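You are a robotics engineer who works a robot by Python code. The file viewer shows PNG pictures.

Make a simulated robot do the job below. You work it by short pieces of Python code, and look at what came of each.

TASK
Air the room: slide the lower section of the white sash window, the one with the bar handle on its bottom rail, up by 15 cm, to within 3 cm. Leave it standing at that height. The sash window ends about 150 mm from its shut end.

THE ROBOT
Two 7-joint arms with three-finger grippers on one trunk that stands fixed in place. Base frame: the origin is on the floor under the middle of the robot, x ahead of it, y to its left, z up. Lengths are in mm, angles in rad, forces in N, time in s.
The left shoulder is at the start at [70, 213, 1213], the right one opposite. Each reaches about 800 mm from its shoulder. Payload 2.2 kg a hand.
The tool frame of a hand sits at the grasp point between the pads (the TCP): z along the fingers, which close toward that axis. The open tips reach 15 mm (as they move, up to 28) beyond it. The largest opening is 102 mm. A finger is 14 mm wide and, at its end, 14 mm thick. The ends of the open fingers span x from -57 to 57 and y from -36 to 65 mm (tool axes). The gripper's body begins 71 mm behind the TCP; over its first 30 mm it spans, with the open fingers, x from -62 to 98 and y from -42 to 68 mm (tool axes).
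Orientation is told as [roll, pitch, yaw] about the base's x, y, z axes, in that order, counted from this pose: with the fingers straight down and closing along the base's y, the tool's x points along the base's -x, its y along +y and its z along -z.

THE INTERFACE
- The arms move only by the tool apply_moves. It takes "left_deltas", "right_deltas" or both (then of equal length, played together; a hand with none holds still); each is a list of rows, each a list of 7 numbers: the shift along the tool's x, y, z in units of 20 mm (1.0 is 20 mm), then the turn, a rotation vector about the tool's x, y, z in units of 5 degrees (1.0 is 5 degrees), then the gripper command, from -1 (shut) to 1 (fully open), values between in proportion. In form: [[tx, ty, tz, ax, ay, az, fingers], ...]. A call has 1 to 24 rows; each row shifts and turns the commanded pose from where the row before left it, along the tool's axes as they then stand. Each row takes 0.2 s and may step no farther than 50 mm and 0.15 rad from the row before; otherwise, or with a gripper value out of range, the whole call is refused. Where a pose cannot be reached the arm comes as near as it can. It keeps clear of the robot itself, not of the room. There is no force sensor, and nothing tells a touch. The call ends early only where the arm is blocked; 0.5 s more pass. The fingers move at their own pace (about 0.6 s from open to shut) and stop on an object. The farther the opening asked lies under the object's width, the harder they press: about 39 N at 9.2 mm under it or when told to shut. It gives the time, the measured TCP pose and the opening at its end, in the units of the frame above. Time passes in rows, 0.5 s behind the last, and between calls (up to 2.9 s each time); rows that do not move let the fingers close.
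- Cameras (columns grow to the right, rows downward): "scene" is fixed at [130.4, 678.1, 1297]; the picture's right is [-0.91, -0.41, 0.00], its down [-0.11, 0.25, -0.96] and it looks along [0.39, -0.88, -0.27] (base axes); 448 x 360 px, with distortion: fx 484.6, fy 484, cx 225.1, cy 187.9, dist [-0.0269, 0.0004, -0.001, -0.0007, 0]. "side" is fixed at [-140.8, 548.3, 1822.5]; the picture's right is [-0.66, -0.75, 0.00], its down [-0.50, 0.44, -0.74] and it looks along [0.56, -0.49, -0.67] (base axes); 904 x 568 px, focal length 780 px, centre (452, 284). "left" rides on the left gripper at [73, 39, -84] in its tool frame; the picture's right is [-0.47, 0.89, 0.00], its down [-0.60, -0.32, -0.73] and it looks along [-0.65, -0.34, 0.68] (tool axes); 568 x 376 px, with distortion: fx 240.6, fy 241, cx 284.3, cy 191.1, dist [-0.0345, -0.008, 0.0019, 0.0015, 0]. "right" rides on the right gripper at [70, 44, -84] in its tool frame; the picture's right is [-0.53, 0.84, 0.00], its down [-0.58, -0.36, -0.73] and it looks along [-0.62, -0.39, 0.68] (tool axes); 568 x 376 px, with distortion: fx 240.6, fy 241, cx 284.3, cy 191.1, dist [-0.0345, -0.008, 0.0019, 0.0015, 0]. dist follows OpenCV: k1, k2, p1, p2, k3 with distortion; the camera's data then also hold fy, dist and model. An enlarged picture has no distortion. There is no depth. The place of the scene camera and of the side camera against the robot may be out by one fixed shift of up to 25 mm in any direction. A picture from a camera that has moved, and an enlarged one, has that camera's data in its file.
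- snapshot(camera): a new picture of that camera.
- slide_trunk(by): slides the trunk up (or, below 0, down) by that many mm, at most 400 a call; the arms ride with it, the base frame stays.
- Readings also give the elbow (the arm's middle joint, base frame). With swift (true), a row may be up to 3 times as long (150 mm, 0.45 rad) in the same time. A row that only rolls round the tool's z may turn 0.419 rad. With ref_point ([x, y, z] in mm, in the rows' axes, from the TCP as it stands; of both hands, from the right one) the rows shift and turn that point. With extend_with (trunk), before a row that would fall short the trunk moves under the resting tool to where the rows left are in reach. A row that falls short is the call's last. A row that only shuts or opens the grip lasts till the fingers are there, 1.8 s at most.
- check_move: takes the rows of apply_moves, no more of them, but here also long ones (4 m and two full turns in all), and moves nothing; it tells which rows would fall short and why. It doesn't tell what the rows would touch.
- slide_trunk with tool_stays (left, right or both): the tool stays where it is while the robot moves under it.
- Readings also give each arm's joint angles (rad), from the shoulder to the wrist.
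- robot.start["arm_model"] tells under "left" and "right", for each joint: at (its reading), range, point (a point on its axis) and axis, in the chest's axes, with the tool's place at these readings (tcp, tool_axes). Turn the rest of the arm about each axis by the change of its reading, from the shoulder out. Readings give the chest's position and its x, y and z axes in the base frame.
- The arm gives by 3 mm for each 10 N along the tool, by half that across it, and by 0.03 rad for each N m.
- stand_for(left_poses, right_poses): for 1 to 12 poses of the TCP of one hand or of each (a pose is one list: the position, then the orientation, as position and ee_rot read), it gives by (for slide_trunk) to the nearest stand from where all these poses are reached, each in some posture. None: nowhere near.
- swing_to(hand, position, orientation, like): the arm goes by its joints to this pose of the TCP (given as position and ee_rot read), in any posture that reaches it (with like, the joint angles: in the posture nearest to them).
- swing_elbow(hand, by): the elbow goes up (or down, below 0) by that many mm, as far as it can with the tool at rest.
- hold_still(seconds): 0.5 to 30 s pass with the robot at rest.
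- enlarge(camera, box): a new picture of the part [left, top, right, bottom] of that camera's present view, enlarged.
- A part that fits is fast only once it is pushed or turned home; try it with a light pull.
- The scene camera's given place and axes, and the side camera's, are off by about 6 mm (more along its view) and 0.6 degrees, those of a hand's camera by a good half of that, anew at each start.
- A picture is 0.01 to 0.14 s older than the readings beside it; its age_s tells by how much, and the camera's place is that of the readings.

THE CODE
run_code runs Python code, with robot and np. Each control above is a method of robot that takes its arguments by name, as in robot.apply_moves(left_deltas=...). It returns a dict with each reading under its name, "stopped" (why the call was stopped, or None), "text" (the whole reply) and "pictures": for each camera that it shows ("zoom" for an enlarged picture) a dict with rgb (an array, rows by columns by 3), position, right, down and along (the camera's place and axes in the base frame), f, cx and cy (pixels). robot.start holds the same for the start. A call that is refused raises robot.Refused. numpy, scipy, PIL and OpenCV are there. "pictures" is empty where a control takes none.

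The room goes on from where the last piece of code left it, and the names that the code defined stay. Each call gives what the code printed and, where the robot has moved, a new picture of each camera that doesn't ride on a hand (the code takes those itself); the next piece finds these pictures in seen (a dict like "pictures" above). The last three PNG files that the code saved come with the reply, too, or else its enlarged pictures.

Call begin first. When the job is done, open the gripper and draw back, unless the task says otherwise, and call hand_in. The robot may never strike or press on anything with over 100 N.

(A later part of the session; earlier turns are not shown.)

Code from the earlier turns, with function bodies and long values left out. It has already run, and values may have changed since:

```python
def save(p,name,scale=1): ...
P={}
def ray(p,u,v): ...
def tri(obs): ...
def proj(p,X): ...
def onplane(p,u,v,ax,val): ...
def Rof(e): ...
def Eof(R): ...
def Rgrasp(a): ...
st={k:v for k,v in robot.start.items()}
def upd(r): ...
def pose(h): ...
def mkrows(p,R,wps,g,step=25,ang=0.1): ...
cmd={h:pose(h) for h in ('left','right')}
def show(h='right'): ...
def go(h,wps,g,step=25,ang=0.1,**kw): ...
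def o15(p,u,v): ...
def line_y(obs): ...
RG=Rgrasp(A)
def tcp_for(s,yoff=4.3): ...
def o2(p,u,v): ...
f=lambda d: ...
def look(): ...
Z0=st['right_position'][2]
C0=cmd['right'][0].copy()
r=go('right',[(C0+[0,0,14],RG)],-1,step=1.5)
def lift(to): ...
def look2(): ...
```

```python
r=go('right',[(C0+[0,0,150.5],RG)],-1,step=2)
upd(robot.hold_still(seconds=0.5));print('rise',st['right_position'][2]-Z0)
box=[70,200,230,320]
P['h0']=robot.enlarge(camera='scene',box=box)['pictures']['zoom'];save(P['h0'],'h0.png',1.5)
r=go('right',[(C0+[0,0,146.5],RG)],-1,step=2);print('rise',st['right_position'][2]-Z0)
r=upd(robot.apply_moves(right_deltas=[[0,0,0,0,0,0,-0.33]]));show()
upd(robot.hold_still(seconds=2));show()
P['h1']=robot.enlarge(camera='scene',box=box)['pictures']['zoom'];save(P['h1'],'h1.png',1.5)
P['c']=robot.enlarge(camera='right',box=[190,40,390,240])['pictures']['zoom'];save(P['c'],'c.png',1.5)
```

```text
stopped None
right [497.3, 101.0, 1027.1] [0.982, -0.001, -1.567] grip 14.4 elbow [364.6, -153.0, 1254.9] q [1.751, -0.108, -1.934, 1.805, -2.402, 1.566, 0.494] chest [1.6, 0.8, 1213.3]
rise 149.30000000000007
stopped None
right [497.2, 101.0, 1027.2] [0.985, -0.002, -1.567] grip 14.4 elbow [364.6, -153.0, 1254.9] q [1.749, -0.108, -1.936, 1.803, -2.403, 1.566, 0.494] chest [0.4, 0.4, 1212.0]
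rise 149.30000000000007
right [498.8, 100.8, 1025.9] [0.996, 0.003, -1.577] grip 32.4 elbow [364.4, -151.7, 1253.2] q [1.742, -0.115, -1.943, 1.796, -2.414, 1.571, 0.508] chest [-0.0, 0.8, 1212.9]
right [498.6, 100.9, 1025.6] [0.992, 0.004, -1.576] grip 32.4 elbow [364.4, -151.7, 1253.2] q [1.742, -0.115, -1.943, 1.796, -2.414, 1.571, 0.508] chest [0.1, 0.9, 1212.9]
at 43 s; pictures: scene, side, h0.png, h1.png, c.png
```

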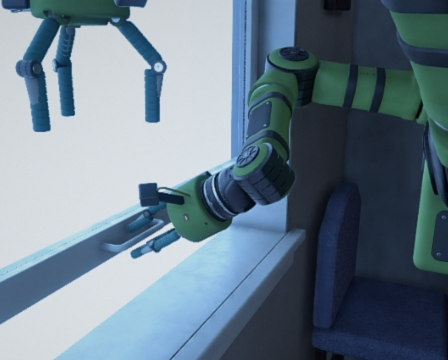

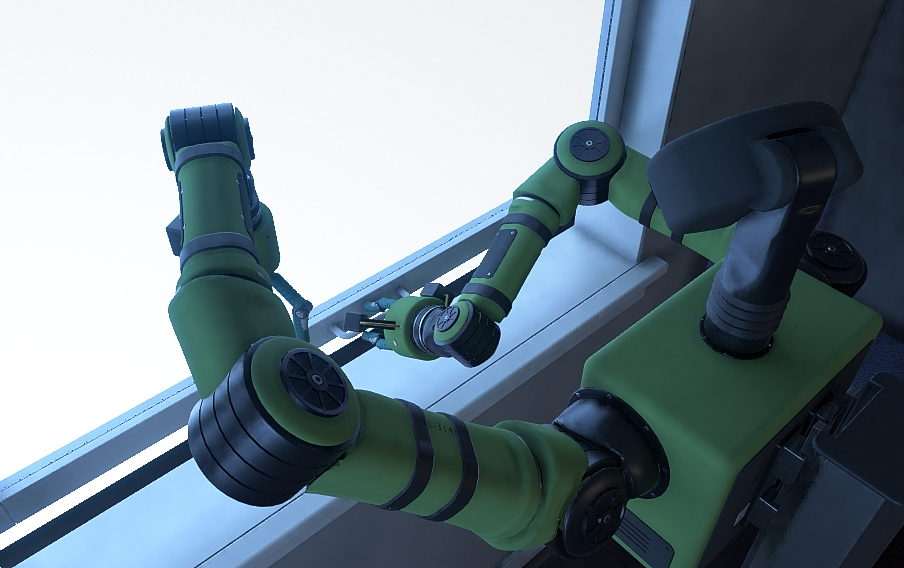

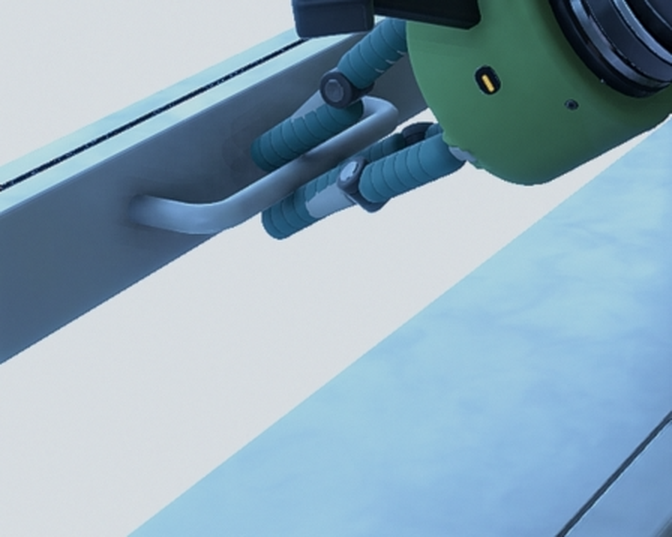

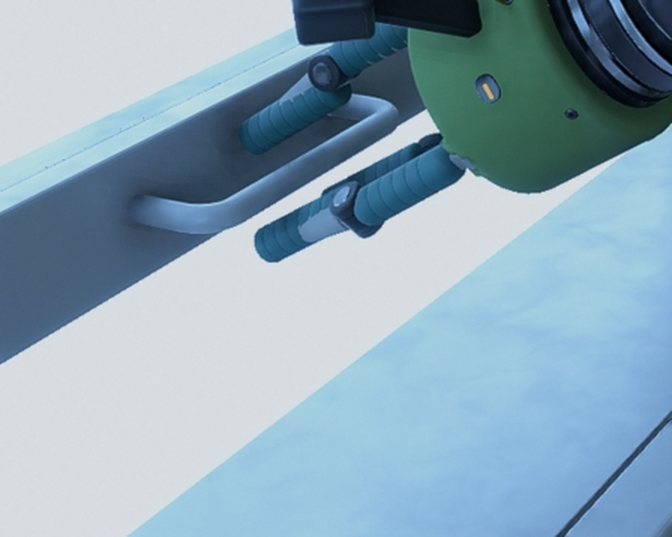

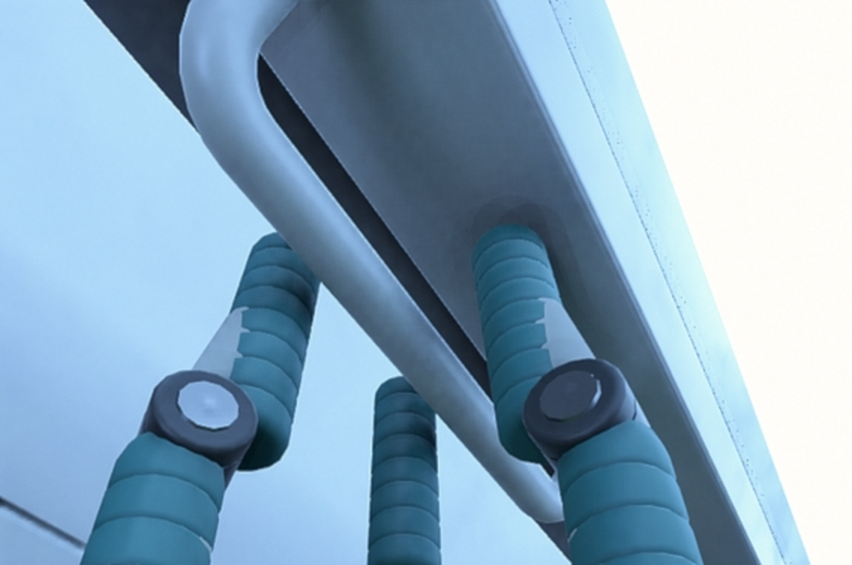

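```python
q=cmd['right'][0]
r=go('right',[(q-35*RG[:,2],RG)],-0.33,step=6)
r=go('right',[(q-70*RG[:,2],RG)],-0.33,step=12)
r=go('right',[([400,90,1090],RG)],1,step=12)
upd(robot.hold_still(seconds=10));show();show('left')
P['h2']=robot.enlarge(camera='scene',box=box)['pictures']['zoom'];save(P['h2'],'h2.png',1.5)
P['c']=robot.snapshot(camera='right')['pictures']['right'];save(P['c'],'c.png',1.5)
```

```text
stopped None
right [468.9, 100.3, 1045.3] [0.992, 0.004, -1.576] grip 32.4 elbow [363.9, -154.1, 1263.9] q [1.777, -0.122, -1.892, 1.89, -2.365, 1.66, 0.543] chest [-0.0, 0.9, 1212.9]
stopped None
right [439.1, 100.1, 1061.8] [0.992, 0.004, -1.574] grip 32.4 elbow [358.4, -144.3, 1268.2] q [1.806, -0.14, -1.834, 1.976, -2.309, 1.752, 0.583] chest [-0.0, 0.9, 1212.9]
stopped None
right [399.7, 89.5, 1092.3] [0.994, 0.003, -1.573] grip 99.8 elbow [343.9, -133.6, 1323.3] q [1.977, -0.173, -1.801, 2.096, -2.131, 1.761, 0.714] chest [0.1, -0.3, 1213.8]
right [399.8, 89.5, 1092.8] [0.994, 0.003, -1.573] grip 99.8 elbow [343.9, -133.6, 1323.3] q [1.977, -0.173, -1.799, 2.094, -2.129, 1.761, 0.714] chest [0.1, -0.3, 1213.7]
left [410.7, 322.6, 1245.6] [0.003, 0.003, -0.001] grip 99.9 elbow [154.9, 430.8, 1411.9] q [-0.302, 2.302, 0.611, 1.658, 2.283, -1.681, 0.463] chest [0.1, -0.3, 1213.7]
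at 57 s; pictures: scene, side, h2.png, c.png
```

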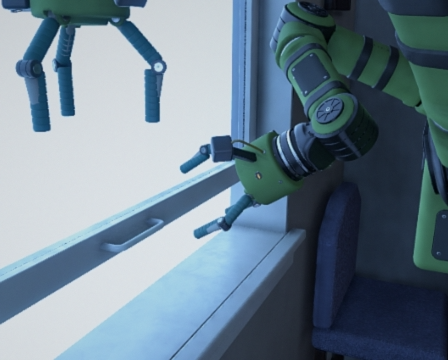

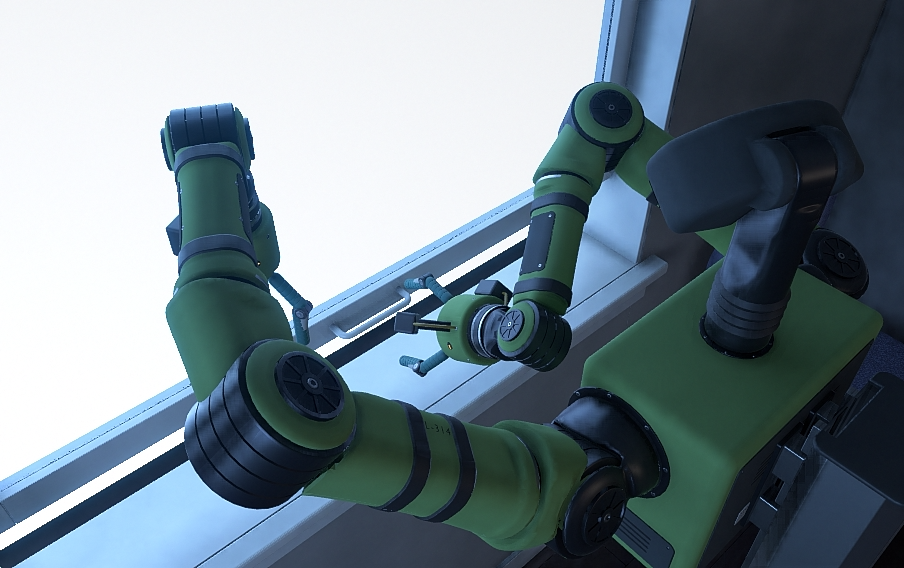

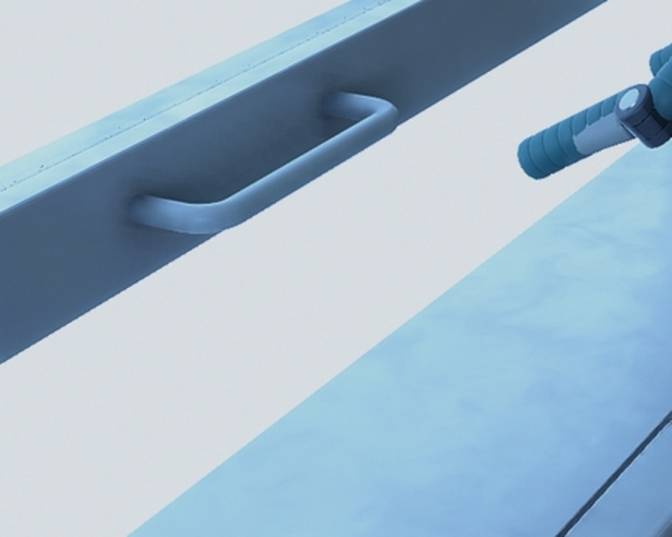

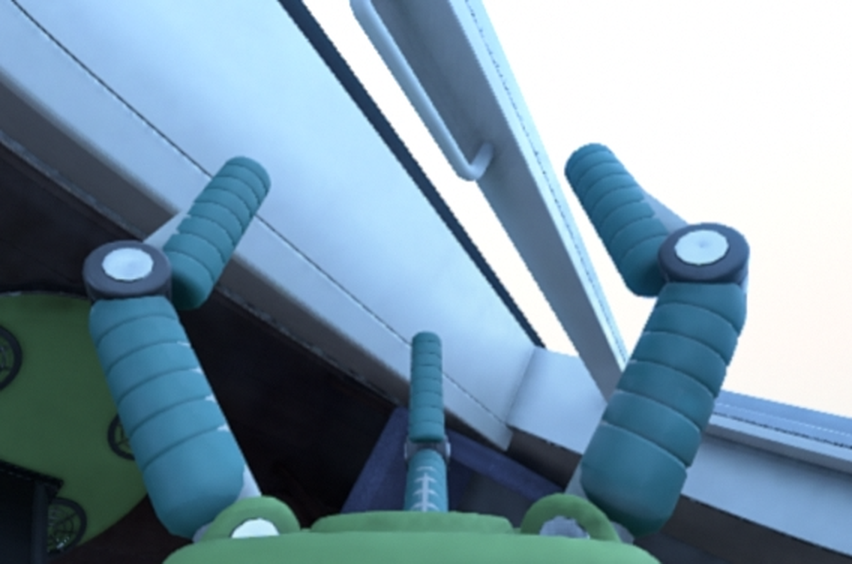

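```python
print('scene: foot before',onplane(P['z1'],117,278,0,540),'after',onplane(*o15(P['h2'],141,210),0,540))
print('scene: other foot before',onplane(P['z1'],268,152,0,540),'after',onplane(*o15(P['h2'],333,104),0,540))
print('right cam: bar',onplane(*o15(P['c'],415,95),0,508.5),'rail bottom edge',onplane(*o15(P['c'],545,296),0,540))
```

```text
scene: foot before [540.  179.6 889.7] after [ 540.   178.5 1035.1]
scene: other foot before [540.   64.3 888.9] after [ 540.    62.4 1034.2]
right cam: bar [ 508.5  104.3 1021.9] rail bottom edge [ 540.  -145.   997.4]
at 57 s; pictures: none, as the robot has not moved
```

Request:
hand_in()

```text
Handed in.
```

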